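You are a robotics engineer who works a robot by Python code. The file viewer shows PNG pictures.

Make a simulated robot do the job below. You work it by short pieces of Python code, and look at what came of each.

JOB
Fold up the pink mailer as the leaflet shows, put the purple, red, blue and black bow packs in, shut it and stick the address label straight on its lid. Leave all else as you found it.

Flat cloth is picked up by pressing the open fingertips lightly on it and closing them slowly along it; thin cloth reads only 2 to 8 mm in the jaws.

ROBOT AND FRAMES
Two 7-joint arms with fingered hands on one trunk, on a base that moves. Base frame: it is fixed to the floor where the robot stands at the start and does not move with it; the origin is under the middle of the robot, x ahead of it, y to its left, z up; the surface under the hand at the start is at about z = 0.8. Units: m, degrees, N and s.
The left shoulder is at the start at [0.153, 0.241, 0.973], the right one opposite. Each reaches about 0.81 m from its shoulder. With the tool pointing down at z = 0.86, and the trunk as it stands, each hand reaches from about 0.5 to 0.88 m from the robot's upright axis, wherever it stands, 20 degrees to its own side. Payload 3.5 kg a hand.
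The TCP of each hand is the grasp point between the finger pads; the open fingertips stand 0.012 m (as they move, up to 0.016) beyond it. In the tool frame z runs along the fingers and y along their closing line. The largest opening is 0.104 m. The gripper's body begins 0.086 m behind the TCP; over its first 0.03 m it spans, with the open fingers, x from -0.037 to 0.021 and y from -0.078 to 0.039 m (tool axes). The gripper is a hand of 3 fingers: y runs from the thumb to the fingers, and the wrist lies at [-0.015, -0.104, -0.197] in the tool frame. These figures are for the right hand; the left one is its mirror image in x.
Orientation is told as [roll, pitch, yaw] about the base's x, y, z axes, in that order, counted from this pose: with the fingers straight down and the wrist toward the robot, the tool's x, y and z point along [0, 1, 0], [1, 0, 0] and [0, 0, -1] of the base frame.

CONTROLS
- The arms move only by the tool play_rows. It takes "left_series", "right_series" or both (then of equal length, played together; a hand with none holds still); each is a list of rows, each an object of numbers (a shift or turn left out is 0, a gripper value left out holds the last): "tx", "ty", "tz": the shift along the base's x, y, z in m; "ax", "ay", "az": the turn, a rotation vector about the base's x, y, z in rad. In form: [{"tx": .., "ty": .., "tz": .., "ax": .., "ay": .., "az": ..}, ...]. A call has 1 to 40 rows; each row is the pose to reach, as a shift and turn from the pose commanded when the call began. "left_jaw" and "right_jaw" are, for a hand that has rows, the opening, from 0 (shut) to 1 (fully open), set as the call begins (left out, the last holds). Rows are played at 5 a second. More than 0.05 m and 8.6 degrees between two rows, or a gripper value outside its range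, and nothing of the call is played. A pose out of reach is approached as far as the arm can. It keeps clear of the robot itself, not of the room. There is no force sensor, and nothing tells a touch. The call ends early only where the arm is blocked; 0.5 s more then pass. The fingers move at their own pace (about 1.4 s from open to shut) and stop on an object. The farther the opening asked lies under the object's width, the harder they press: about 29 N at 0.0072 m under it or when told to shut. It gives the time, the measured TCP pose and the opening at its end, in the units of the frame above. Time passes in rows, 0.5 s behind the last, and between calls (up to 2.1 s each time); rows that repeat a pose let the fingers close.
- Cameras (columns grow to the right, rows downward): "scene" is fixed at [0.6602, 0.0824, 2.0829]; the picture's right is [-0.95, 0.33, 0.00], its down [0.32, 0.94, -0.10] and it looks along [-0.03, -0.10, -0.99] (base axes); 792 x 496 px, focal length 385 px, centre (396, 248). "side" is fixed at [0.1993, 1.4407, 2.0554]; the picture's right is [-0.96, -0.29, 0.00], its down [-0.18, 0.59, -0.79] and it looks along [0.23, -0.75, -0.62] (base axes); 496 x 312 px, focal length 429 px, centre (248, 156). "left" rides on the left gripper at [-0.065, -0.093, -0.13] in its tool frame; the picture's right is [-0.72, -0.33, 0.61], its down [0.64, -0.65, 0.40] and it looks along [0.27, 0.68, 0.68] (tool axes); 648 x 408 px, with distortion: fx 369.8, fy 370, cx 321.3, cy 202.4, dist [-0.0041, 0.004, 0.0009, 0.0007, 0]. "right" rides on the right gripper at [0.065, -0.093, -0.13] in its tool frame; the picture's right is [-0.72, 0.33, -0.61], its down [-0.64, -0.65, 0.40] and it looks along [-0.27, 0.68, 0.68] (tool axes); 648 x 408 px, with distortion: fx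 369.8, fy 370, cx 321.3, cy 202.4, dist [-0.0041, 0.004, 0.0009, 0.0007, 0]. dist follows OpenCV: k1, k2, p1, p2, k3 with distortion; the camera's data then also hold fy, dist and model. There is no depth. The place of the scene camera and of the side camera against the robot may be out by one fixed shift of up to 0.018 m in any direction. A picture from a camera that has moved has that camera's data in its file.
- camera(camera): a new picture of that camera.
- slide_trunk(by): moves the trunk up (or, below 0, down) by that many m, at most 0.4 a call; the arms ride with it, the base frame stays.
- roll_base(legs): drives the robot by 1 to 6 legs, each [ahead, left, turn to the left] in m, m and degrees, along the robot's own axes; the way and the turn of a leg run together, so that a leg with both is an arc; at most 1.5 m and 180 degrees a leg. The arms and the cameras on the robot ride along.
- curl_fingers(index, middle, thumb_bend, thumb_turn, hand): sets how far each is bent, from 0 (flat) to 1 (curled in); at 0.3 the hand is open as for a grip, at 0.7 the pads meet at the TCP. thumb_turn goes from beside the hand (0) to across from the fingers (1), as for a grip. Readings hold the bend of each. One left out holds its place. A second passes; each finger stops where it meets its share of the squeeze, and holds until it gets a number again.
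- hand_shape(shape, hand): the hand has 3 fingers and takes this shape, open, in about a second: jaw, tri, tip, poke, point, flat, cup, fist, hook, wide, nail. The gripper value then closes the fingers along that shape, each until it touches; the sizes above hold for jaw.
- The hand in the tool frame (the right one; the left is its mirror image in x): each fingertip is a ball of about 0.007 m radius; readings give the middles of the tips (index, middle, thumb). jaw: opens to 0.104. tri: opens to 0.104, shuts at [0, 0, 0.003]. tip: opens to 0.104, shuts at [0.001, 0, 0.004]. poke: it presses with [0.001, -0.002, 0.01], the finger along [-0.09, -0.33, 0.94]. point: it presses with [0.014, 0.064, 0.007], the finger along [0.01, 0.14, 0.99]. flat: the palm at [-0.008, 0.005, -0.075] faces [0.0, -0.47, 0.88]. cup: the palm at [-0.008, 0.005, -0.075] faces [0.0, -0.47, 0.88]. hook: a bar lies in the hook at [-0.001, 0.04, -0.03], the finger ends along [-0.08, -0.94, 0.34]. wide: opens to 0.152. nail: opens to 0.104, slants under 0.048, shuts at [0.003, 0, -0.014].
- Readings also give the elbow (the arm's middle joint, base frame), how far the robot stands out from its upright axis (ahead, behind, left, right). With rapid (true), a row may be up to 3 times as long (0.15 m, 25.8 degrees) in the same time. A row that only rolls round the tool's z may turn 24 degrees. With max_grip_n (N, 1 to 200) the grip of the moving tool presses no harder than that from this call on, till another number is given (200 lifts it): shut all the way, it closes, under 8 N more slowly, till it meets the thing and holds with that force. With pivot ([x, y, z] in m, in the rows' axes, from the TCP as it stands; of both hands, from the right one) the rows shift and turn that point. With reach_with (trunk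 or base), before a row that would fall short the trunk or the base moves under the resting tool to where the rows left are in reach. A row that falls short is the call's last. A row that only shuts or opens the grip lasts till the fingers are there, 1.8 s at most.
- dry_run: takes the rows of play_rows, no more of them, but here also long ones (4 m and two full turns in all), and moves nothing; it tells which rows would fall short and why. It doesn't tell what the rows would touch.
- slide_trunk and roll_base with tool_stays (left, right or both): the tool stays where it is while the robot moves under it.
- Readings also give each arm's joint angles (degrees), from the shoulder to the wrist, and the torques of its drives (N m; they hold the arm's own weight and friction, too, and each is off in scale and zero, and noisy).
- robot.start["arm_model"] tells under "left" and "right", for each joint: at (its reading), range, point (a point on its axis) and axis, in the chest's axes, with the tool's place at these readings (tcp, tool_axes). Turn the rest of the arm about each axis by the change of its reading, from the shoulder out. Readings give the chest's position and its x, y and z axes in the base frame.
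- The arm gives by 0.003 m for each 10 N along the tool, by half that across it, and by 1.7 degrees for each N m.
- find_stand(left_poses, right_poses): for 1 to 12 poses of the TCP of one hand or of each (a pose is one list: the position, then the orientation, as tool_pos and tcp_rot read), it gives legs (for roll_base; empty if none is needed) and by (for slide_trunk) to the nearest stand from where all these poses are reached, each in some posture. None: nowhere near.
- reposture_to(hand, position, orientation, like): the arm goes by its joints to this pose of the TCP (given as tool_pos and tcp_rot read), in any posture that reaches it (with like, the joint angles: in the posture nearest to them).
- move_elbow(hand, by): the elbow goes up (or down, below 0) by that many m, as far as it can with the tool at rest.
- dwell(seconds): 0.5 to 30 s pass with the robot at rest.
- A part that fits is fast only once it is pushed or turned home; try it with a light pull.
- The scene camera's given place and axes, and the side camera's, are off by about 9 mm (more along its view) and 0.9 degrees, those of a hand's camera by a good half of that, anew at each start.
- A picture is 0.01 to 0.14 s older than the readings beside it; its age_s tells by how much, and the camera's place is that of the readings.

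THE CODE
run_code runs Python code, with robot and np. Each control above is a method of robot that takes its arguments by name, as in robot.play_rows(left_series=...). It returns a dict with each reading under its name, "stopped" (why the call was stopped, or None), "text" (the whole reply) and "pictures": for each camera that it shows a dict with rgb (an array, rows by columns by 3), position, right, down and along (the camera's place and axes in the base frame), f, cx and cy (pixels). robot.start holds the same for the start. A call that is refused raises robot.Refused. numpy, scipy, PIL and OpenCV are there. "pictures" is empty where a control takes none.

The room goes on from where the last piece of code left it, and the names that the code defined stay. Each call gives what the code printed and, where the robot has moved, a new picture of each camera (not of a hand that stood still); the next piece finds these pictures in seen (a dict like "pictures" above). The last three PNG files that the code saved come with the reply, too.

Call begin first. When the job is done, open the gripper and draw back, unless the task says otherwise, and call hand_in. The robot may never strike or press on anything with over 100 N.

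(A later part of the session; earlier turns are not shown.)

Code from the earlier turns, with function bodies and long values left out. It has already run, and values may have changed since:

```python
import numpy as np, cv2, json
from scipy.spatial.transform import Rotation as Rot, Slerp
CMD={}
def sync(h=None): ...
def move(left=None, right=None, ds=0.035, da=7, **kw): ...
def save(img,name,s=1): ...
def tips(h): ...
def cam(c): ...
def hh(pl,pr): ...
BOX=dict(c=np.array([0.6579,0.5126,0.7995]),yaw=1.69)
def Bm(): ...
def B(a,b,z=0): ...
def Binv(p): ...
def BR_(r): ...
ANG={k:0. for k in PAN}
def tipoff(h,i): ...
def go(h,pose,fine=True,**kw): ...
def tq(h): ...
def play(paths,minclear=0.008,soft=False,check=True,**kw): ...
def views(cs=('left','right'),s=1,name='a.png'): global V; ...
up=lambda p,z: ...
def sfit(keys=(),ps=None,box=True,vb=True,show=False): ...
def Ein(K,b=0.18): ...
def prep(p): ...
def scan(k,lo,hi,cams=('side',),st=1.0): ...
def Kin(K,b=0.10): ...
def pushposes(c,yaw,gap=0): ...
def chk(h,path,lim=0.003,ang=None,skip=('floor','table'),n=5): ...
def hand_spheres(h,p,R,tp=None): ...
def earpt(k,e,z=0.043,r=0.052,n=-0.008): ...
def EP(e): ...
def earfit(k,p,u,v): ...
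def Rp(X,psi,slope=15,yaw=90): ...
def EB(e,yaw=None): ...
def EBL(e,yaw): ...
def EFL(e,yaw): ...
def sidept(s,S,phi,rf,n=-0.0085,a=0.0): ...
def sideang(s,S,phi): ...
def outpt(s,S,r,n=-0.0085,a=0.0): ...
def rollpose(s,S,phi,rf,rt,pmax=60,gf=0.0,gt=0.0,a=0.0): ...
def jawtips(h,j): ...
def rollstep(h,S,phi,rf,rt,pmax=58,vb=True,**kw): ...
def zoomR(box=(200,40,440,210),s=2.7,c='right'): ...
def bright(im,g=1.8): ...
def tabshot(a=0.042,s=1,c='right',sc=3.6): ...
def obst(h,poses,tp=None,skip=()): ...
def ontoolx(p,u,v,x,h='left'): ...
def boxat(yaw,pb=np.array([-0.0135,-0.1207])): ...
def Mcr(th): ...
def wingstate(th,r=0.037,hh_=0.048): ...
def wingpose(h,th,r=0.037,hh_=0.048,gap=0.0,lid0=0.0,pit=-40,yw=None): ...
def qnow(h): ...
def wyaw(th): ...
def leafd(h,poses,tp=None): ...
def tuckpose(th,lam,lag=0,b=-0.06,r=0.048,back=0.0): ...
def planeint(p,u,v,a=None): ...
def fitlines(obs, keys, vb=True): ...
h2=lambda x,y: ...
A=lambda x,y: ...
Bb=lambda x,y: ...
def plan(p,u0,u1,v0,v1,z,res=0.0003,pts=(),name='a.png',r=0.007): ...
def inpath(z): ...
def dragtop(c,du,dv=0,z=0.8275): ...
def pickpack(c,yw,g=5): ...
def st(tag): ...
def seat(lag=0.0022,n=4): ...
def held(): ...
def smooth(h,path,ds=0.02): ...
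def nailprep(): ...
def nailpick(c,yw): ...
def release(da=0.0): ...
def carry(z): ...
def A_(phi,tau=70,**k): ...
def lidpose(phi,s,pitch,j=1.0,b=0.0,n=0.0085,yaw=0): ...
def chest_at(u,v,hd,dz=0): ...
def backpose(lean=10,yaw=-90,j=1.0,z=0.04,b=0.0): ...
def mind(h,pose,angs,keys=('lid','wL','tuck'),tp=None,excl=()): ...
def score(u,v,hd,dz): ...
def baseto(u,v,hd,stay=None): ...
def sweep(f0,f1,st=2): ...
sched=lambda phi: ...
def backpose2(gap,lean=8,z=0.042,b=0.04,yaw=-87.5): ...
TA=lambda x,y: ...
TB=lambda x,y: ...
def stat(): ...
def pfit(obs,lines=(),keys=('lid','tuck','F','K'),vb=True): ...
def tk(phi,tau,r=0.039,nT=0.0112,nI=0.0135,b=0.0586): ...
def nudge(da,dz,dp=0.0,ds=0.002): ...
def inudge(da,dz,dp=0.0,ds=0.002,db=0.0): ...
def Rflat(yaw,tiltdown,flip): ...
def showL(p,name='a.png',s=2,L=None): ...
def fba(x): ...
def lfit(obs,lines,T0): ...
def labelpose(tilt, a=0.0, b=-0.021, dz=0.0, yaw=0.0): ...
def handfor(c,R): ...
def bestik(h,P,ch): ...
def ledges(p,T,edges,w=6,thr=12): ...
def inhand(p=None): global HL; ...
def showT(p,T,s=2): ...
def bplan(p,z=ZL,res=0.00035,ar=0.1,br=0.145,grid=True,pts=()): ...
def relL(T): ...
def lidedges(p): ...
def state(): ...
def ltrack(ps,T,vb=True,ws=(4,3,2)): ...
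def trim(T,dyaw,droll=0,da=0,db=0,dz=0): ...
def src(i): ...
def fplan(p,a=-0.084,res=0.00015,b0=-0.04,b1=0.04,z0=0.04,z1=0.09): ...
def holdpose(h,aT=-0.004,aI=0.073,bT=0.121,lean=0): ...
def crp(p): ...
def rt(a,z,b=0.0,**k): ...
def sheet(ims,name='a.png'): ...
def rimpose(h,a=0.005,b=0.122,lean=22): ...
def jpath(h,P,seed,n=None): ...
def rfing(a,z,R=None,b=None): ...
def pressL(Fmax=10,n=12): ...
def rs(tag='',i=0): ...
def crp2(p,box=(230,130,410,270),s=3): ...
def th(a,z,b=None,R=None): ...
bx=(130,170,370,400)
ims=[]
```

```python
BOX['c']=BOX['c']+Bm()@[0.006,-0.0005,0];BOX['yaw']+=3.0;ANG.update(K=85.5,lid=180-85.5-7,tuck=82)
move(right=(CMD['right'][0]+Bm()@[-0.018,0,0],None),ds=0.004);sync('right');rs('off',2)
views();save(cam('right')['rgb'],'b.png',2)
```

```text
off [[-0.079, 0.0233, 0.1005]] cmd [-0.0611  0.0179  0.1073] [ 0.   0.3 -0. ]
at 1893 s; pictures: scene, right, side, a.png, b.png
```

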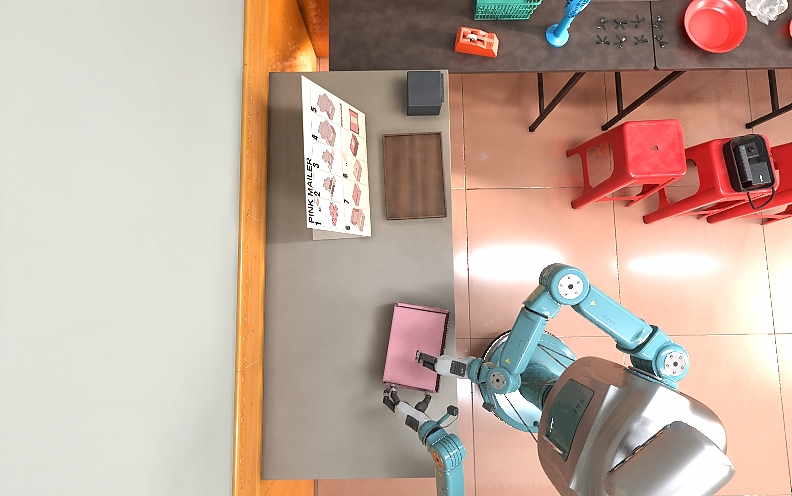

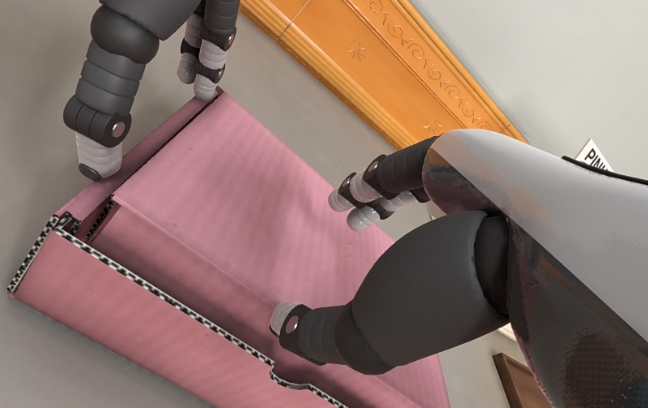

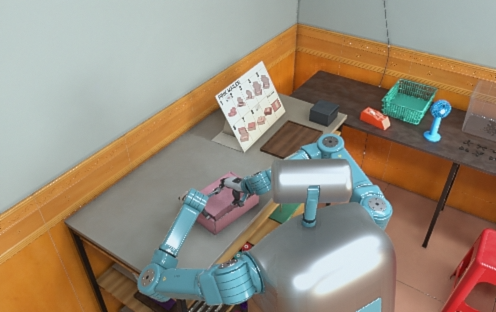

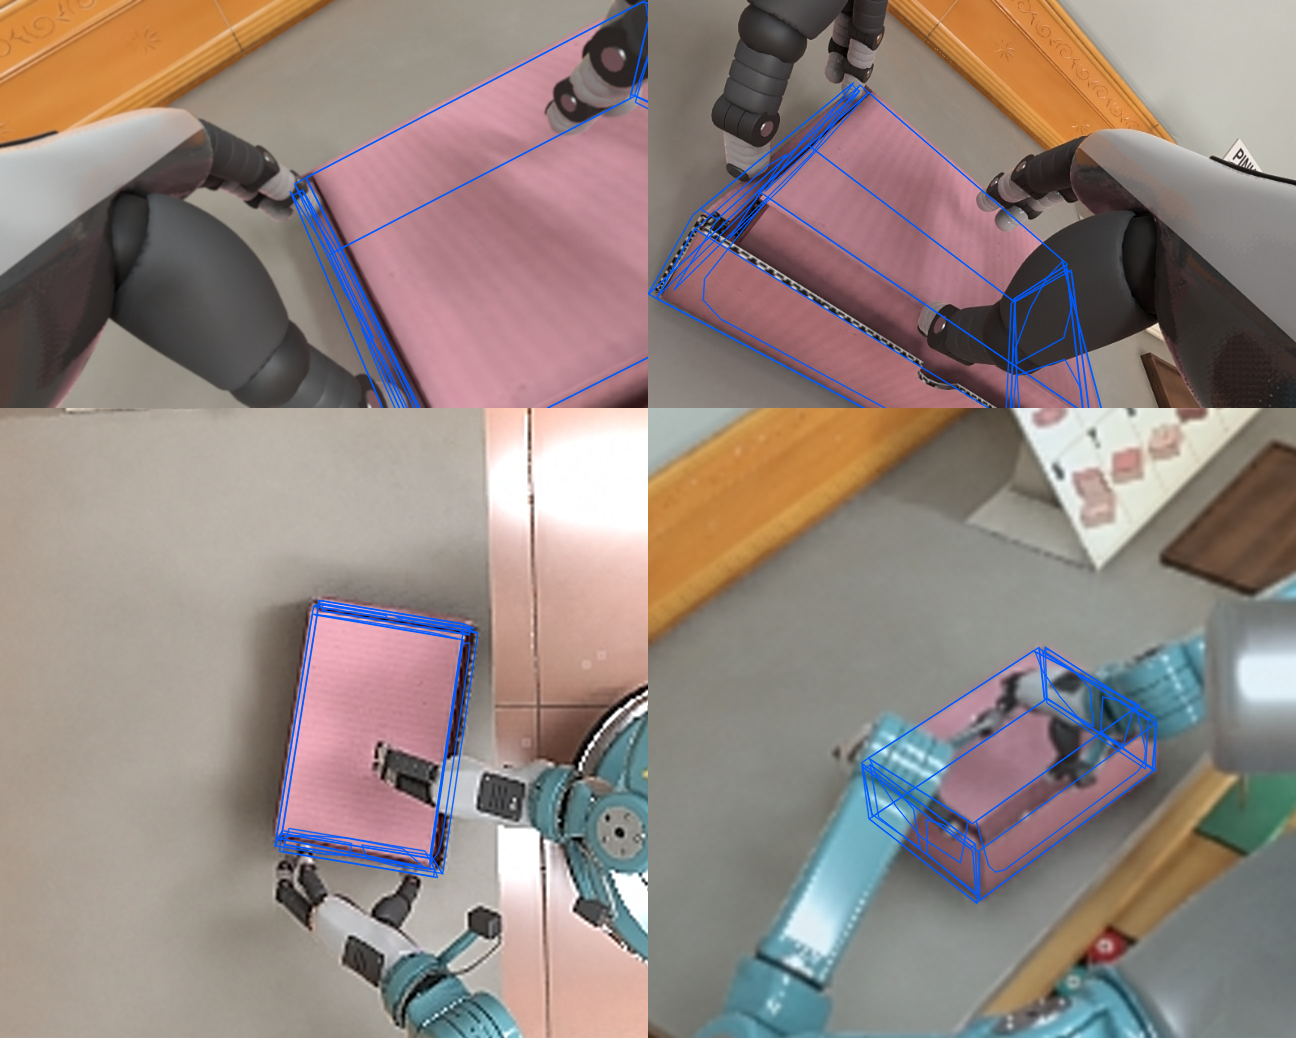

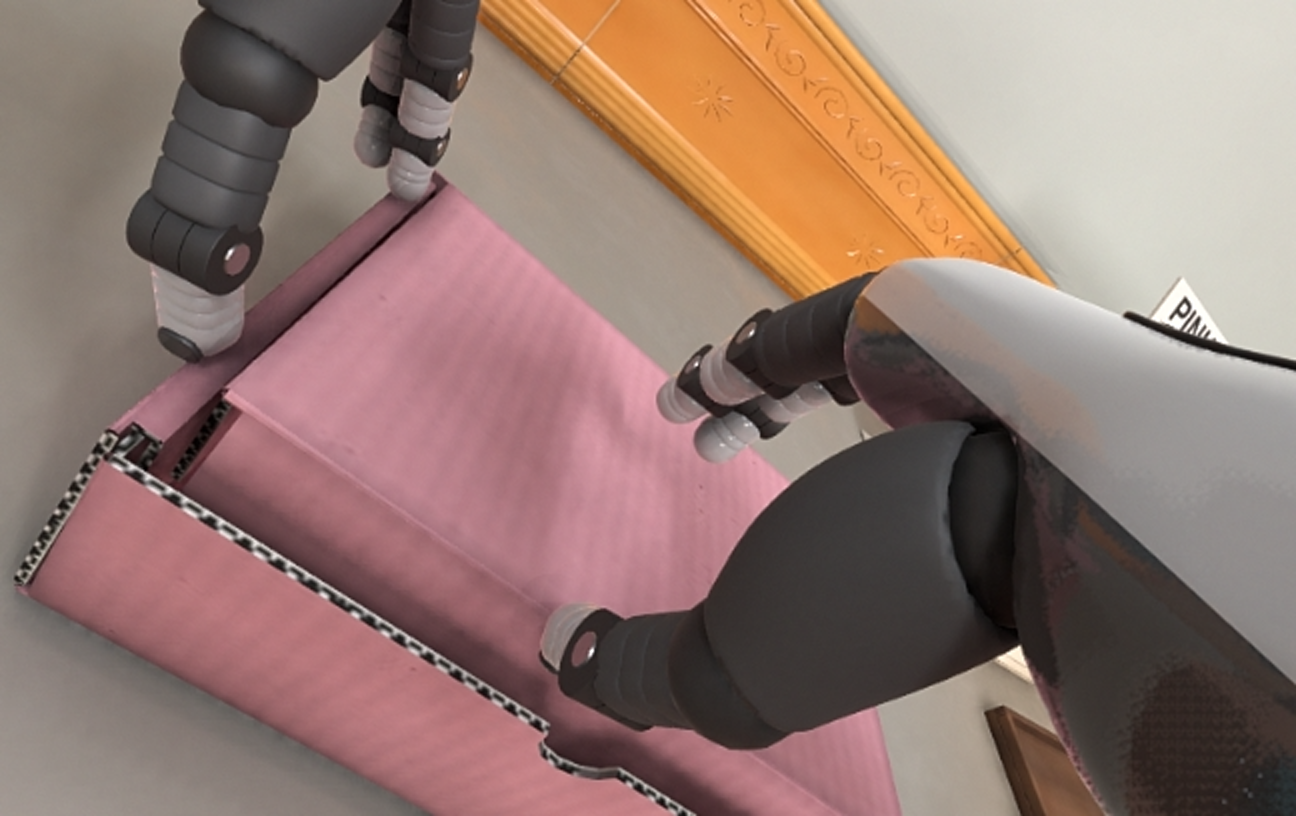

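```python
Rt=BR_([0,-24,0]);bR=-0.005
go('right',[th(-0.084,0.095),th(-0.083,0.083)],ds=0.008);sync('right');qR0=tq('right')
for k in range(10):
    move(right=(CMD['right'][0]+Bm()@[0.0015,0,0],None));F=rs('back',2)
    if F[0]<-3.0: break
def arc(dphi,dpitch=None,dr=0.0,n=None):
    H=B(0.085,0,0.072);p0,R0_=CMD['right'];X=p0+R0_@offT_;ax=Bm()@[0,1,0];out=[];n=n or max(2,int(abs(dphi)/1.5));dpitch=dphi*0.6 if dpitch is None else dpitch
    for s in np.linspace(0,1,n+1)[1:]:
        v=Rot.from_rotvec(ax*np.radians(dphi*s)).apply(X-H);vp=v-ax*(v@ax);v=v+vp/np.linalg.norm(vp)*dr*s
        R=Rot.from_rotvec(ax*np.radians(dpitch*s)).as_matrix()@R0_;out.append((H+v-R@offT_,R))
    return out
offT_=tipoff('right',2)
pth=arc(10);print([round(hh(CMD['left'],q),3) for q in pth[::2]]);play({'right':pth});rs('arc',2)
ANG.update(lid=180-85.5-17);views();save(cam('right')['rgb'],'b.png',2)
```

```text
back [[-0.0832, -0.0022, 0.0836]] cmd [-0.0645 -0.0086  0.0931] [ 0.4 -0.5 -0.5]
back [[-0.0798, -0.0039, 0.0825]] cmd [-0.063  -0.0086  0.0931] [ 0.9 -0.3 -1. ]
back [[-0.0795, -0.0031, 0.0833]] cmd [-0.0615 -0.0086  0.0931] [ 0.3 -0.4 -0.4]
back [[-0.0782, -0.0042, 0.0836]] cmd [-0.06   -0.0086  0.0931] [ 2.2  0.5 -2.1]
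back [[-0.0774, -0.0043, 0.0832]] cmd [-0.0585 -0.0086  0.0931] [-0.5 -0.5  0.1]
back [[-0.0752, -0.0039, 0.0831]] cmd [-0.057  -0.0086  0.0931] [-1.1 -0.3 -0.6]
back [[-0.0748, -0.0038, 0.0809]] cmd [-0.0555 -0.0086  0.0931] [-2.5 -1.   0.9]
back [[-0.0737, -0.0051, 0.0814]] cmd [-0.054  -0.0086  0.0931] [-2.3 -1.1  0.7]
back [[-0.0728, -0.0052, 0.0806]] cmd [-0.0525 -0.0086  0.0931] [-4.  -2.   1.8]
[np.float64(0.069), np.float64(0.062), np.float64(0.055)]
arc [[-0.067, -0.0027, 0.1098]] cmd [-0.0474 -0.0086  0.1181] [-0.6 -0.4 -0.1]
at 1904 s; pictures: scene, right, left, side, a.png, b.png
```

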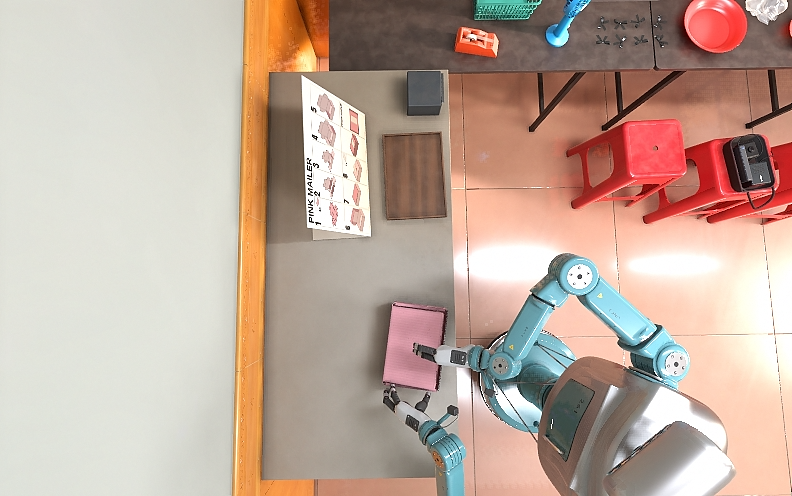

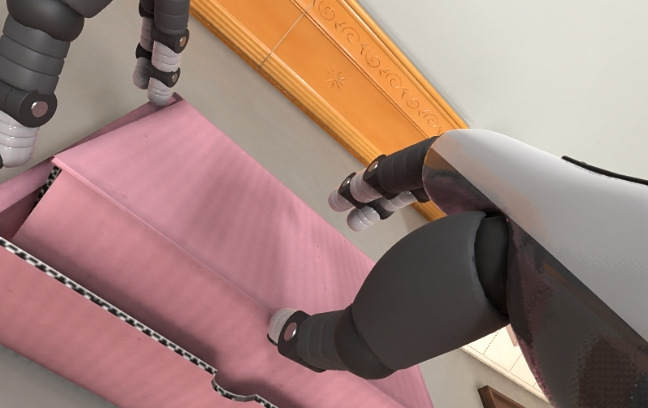

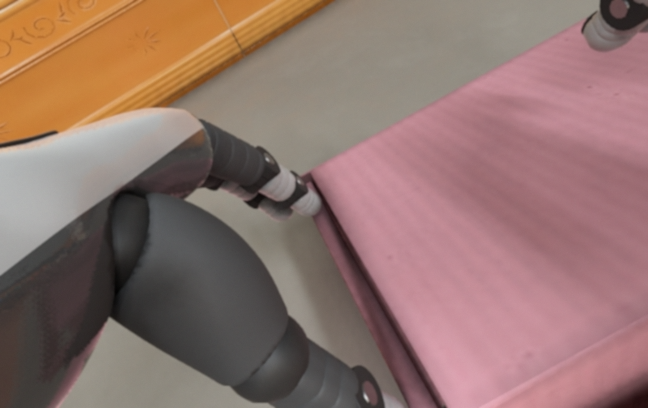

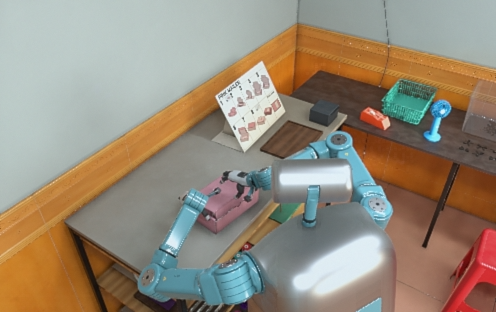

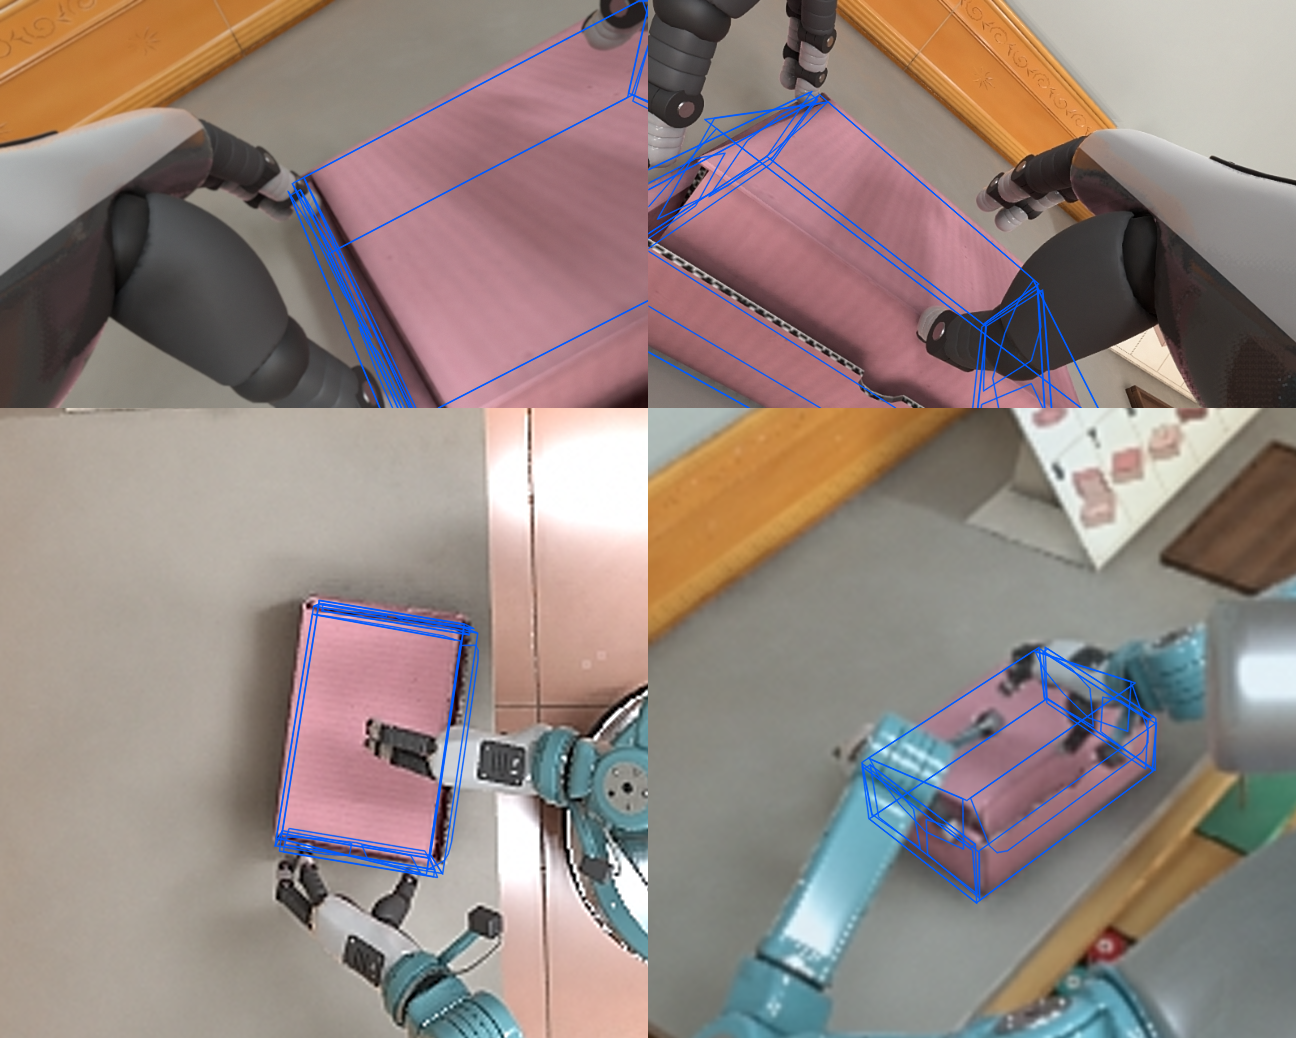

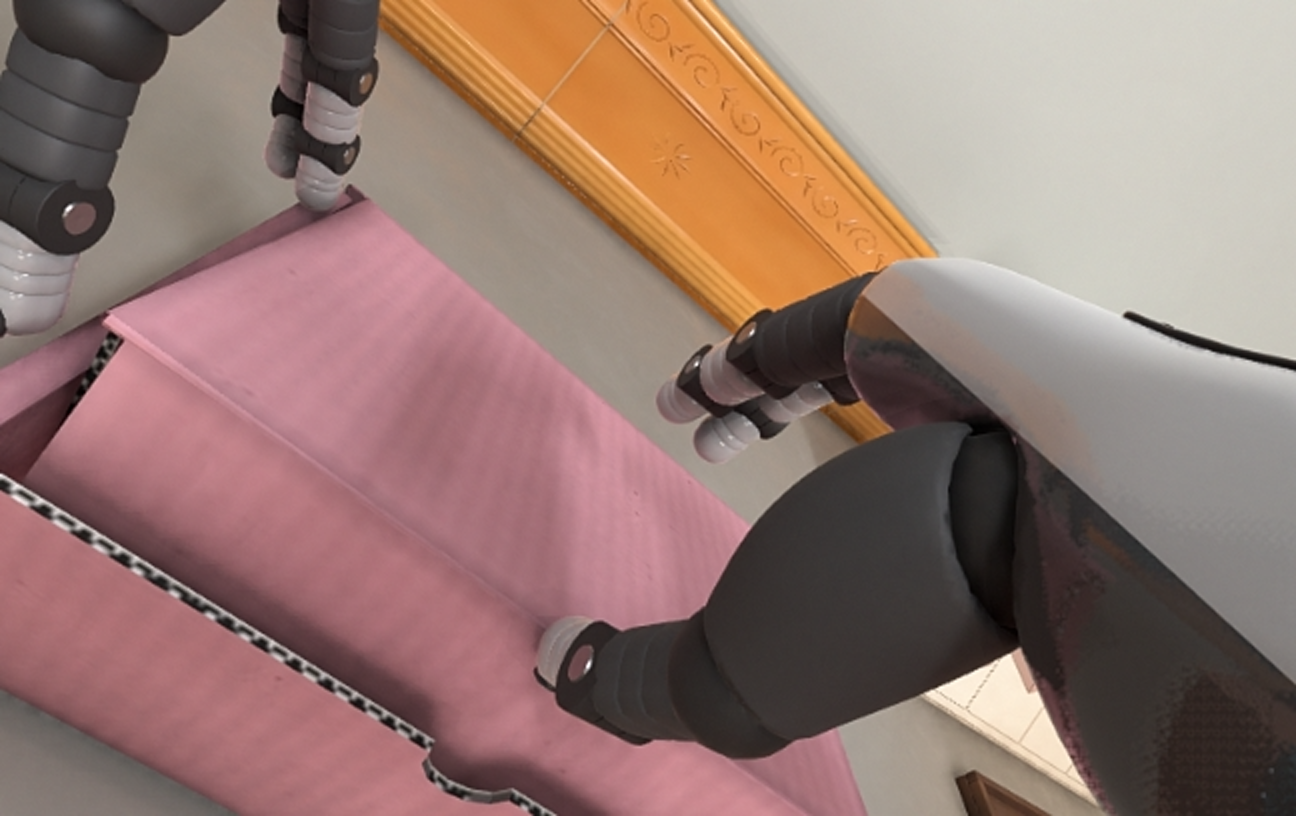

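```python
move(right=(CMD['right'][0]+Bm()@[-0.022,0,-0.005],None),ds=0.005);sync('right')
move(left=up(CMD['left'],0.013),ds=0.004);sync('left')
ANG.update(lid=180-85.5-14,tuck=80)
sfit(['lid'])
views();pr=cam('right');pl=cam('left');save(pr['rgb'],'b.png',2);save(np.hstack([bplan(pr,z=0.074),bplan(pl,z=0.074)]),'c.png')
```

```text
fit [0.5488 0.4632 0.8015] -6.66 {'lid': np.float64(80.9)}
at 1912 s; pictures: scene, right, left, side, a.png, b.png, c.png
```

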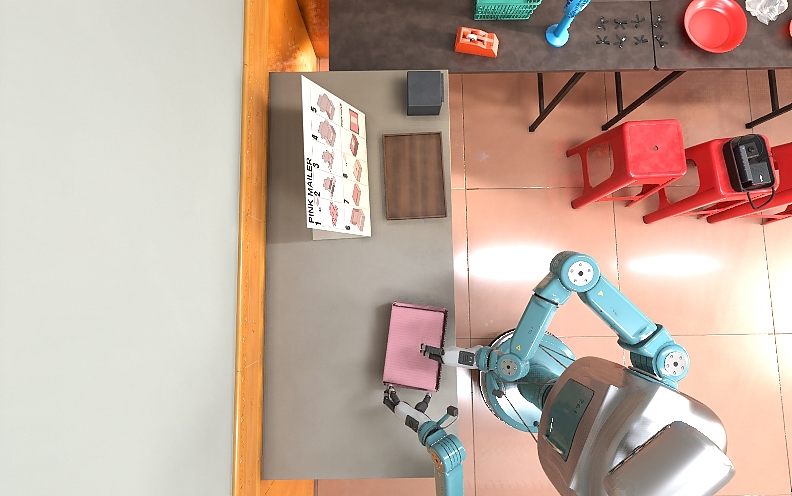

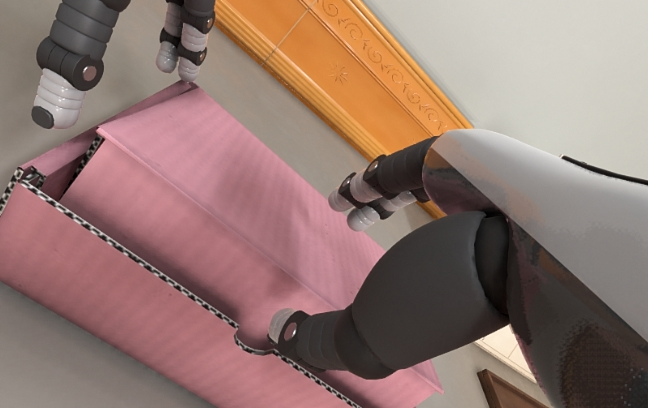

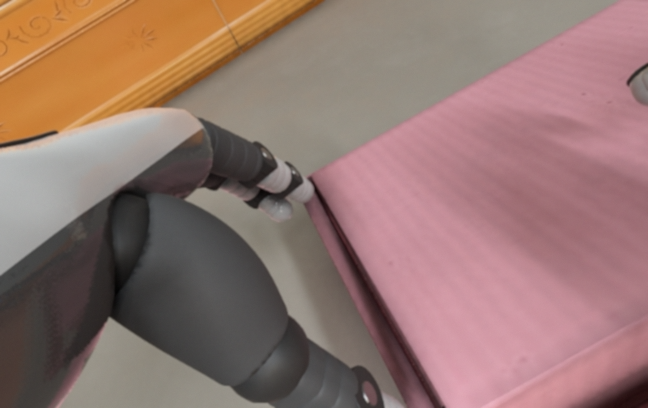

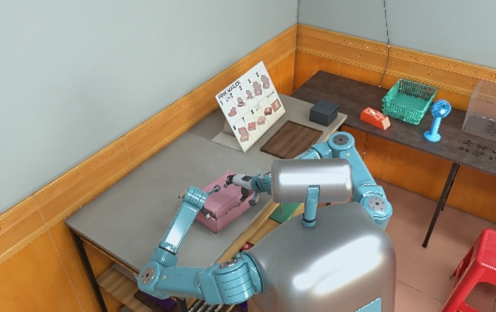

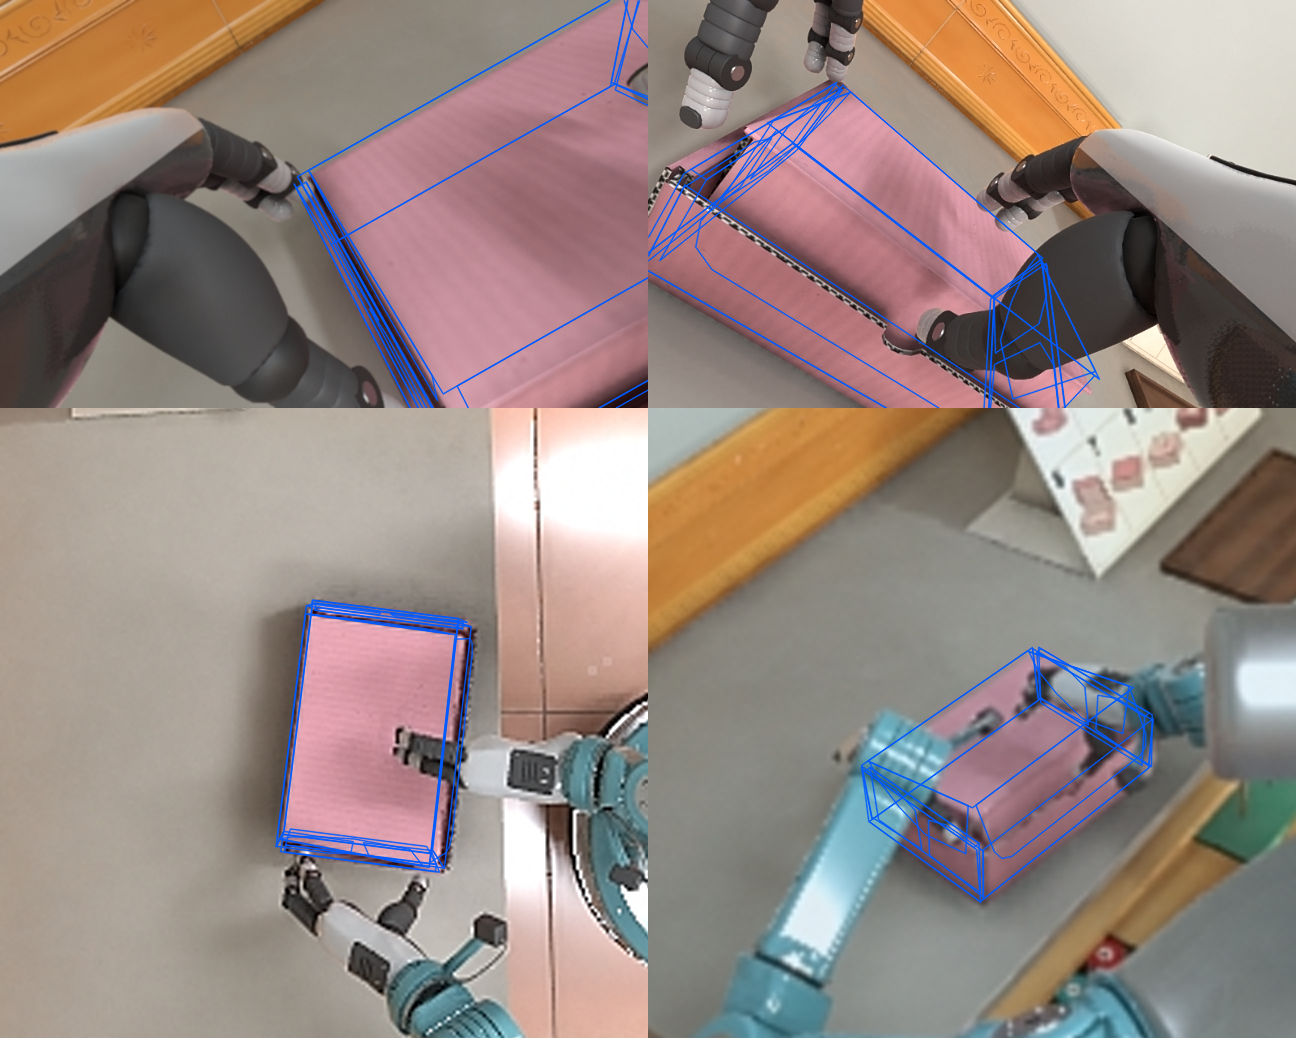

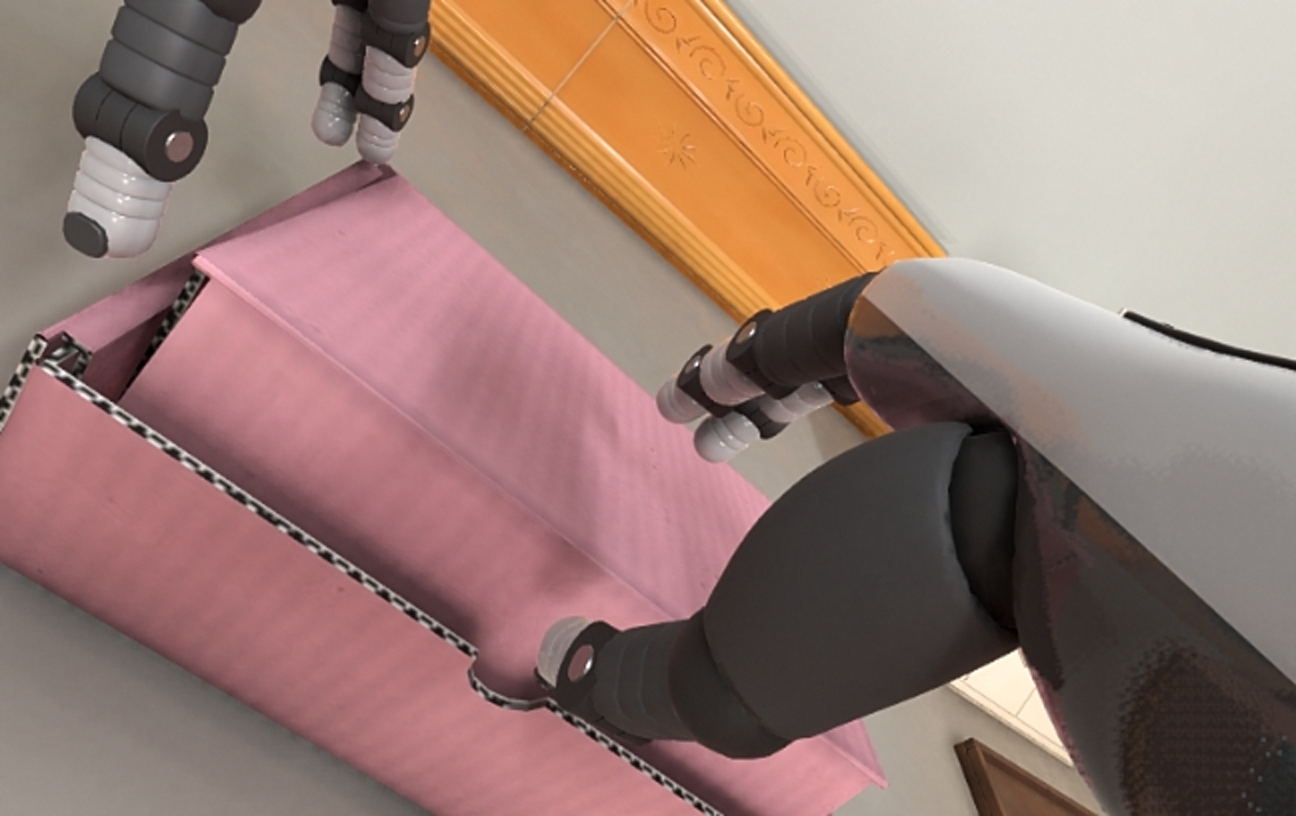

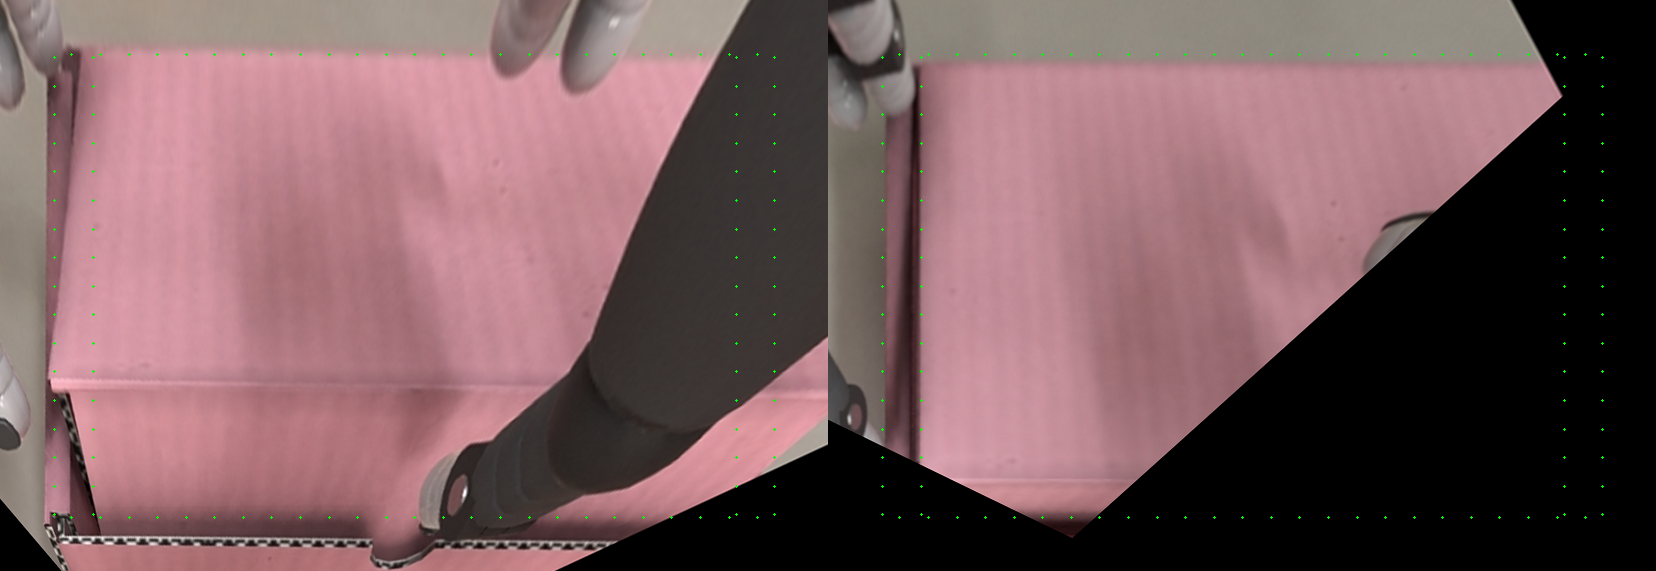

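```python
import inspect
import linecache
ks=[k for k in linecache.cache if 'code' in k or k.startswith('<')]
print(len(ks),ks[-3:])
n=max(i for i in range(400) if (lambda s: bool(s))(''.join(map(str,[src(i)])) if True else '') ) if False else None
views()
```

```text
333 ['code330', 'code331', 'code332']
at 1914 s; pictures: a.png
```

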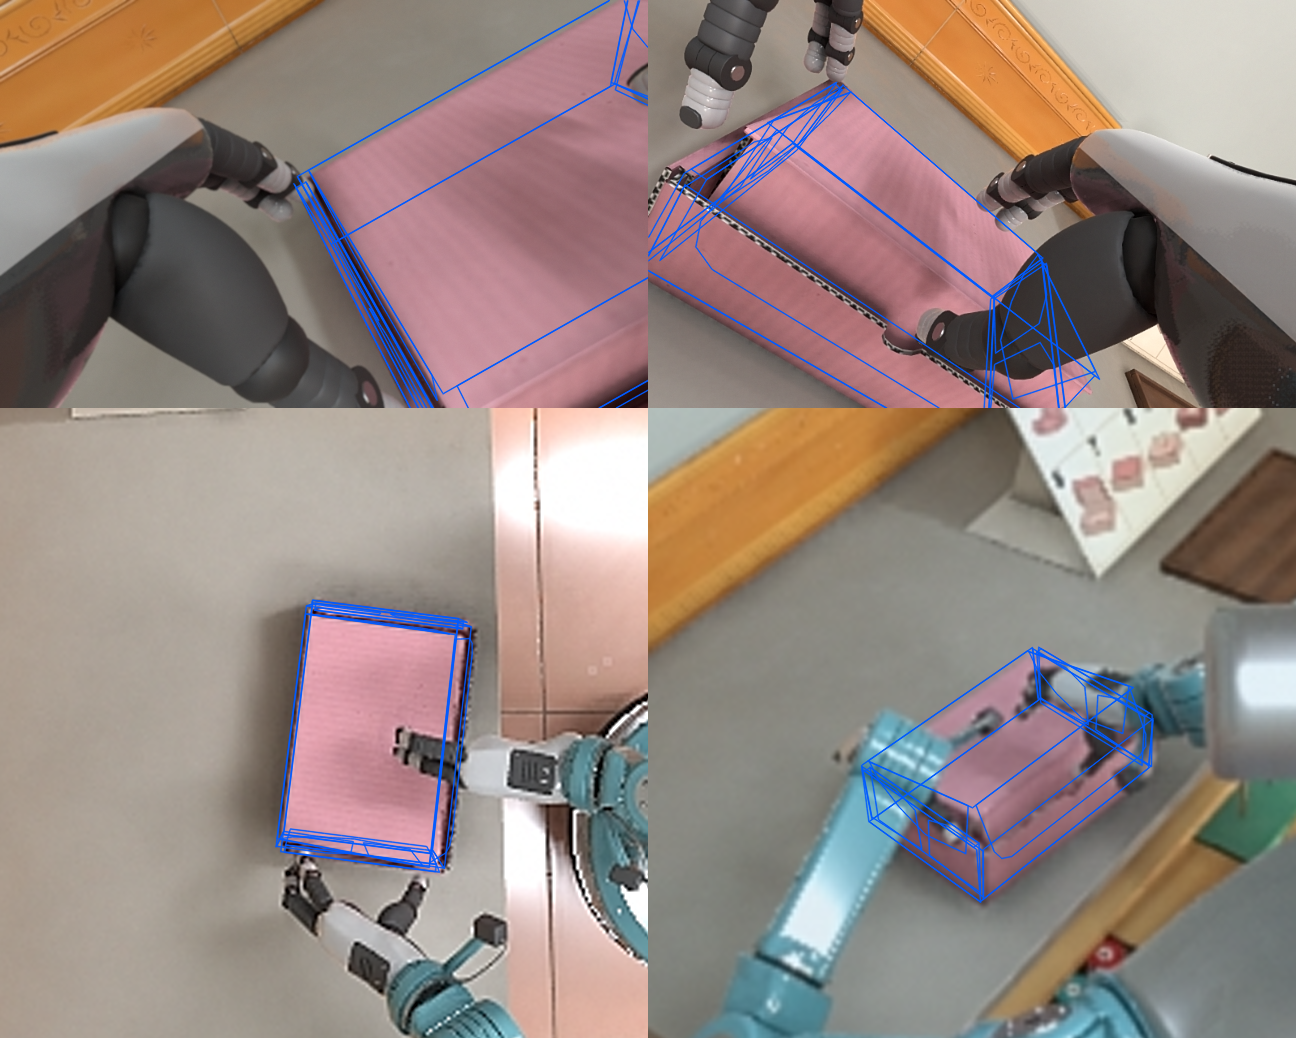

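```python
BOX['c']=BOX['c']+Bm()@[-0.005,0.002,0];BOX['yaw']=-7.1
go('left',[rimpose(0.094,b=0.1215,lean=20),rimpose(0.087,b=0.1215,lean=20)],ds=0.006);sync('left');qL0=tq('left');pressL(13)
Rt=BR_([0,-24,0]);bR=0.005
go('right',[th(-0.09,0.097),th(-0.088,0.085)],ds=0.008);sync('right');qR0=tq('right')
for k in range(14):
    move(right=(CMD['right'][0]+Bm()@[0.0015,0,0],None));F=rs('back',2)
    if F[0]<-2.8: break
views();save(cam('right')['rgb'],'b.png',2)
```

```text
9 [[0.0619, 0.123, 0.0807], [0.0667, 0.1393, 0.0745], [-0.0588, 0.124, 0.0812]] [ 5.7  1.3 13.4]
back [[-0.0872, 0.0056, 0.0873]] cmd [-0.0681  0.002   0.0991] [-0.   0.2 -0.1]
back [[-0.0842, 0.006, 0.086]] cmd [-0.0666  0.002   0.0991] [-1.2 -0.5  1.6]
back [[-0.0832, 0.0054, 0.0856]] cmd [-0.0651  0.002   0.0991] [ 0.2 -0.2  0.3]
back [[-0.0819, 0.0049, 0.0868]] cmd [-0.0636  0.002   0.0991] [-1.4 -0.4  1.5]
back [[-0.0802, 0.0065, 0.086]] cmd [-0.0621  0.002   0.0991] [0.1 0.  0. ]
back [[-0.0783, 0.0049, 0.0866]] cmd [-0.0606  0.002   0.0991] [ 0.2 -0.1  0.2]
back [[-0.077, 0.0071, 0.0861]] cmd [-0.0591  0.002   0.0991] [-0.5  0.1  0.6]
back [[-0.0754, 0.0065, 0.0862]] cmd [-0.0576  0.002   0.0991] [-3.  -0.5  2.1]
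at 1931 s; pictures: scene, right, left, side, a.png, b.png
```

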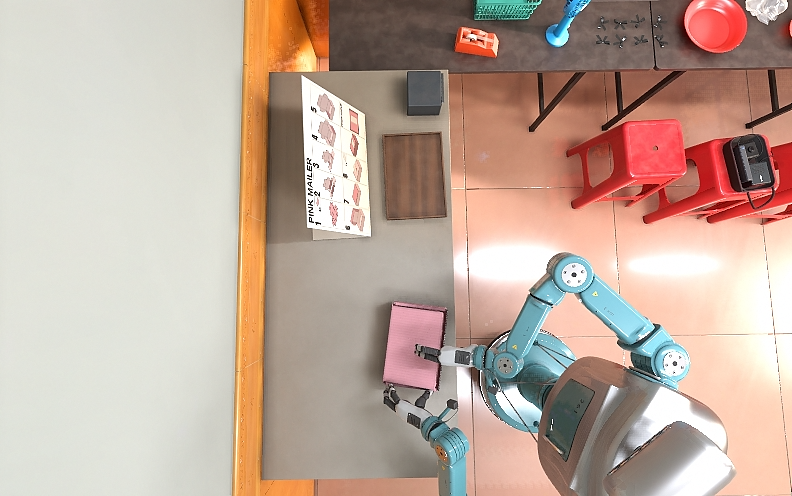

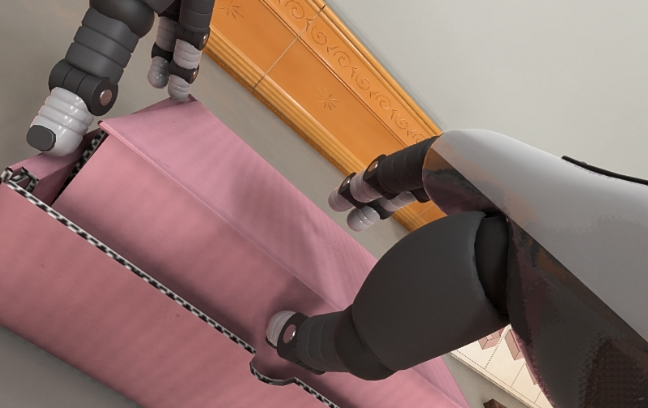

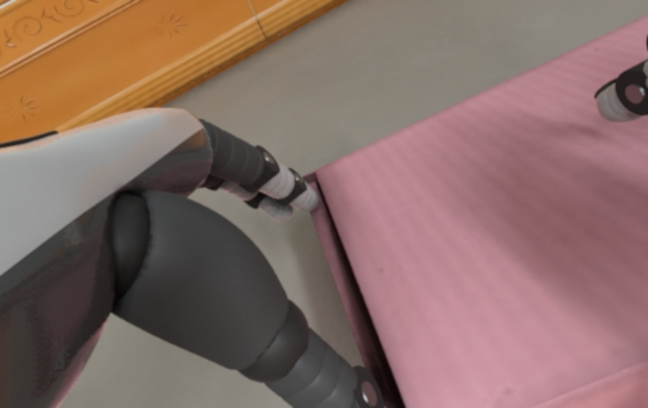

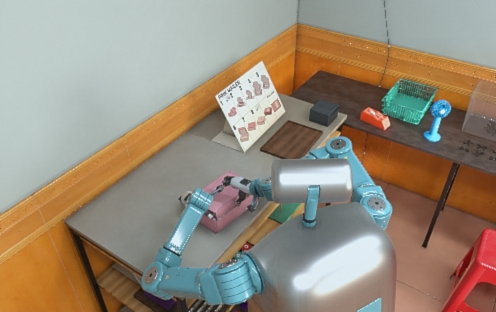

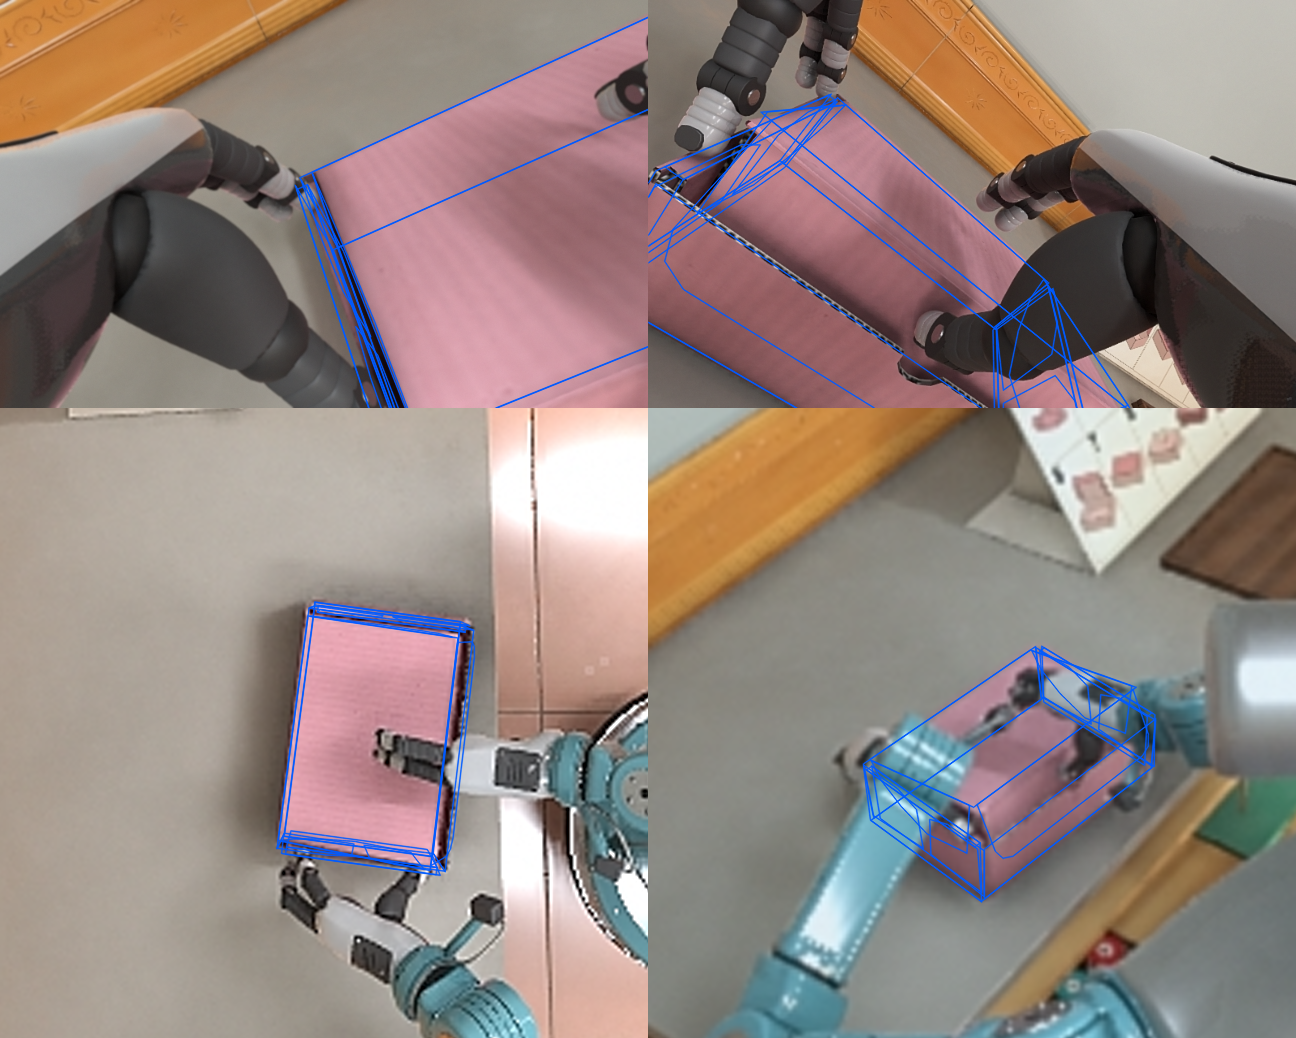

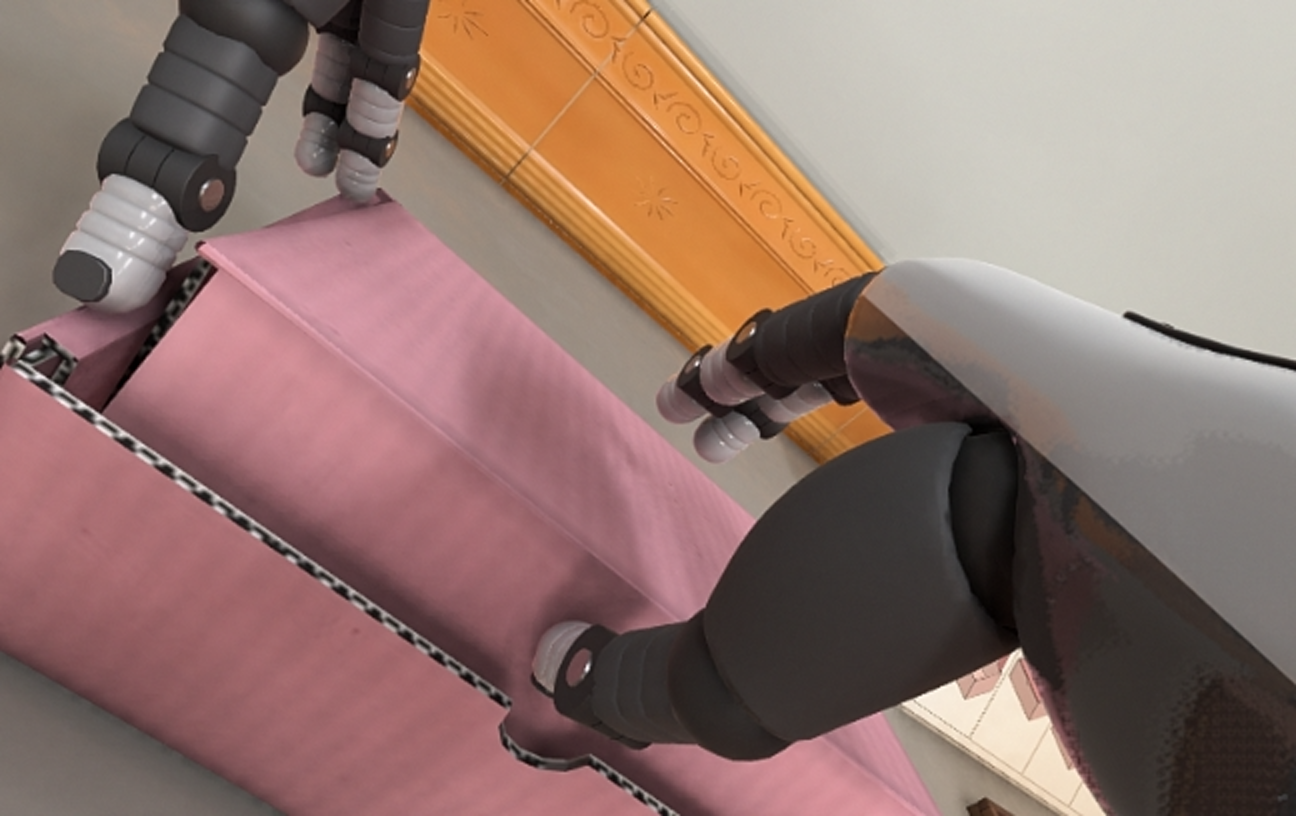

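```python
offT_=tipoff('right',2);ims=[]
for k in range(3):
    pth=arc(4,dpitch=1.5,dr=-0.0012);play({'right':pth});rs('arc',2);ims.append(cam('right')['rgb'])
print(hh(CMD['left'],CMD['right']),[Binv(t).round(4) for t in tips('right')])
save(np.vstack(ims),'b.png')
```

```text
arc [[-0.0756, 0.0067, 0.0955]] cmd [-0.0547  0.002   0.1096] [-1.2  0.3 -0.1]
arc [[-0.0729, 0.007, 0.1063]] cmd [-0.0511  0.002   0.1199] [-1.2  0.1 -0. ]
arc [[-0.07, 0.0065, 0.1162]] cmd [-0.0467  0.002   0.1298] [ 0.2  0.2 -0.8]
0.04598446942892123 [array([0.0106, 0.0089, 0.1466]), array([ 0.0105, -0.0082,  0.1443]), array([-0.07  ,  0.0065,  0.1162])]
at 1933 s; pictures: scene, right, side, b.png
```

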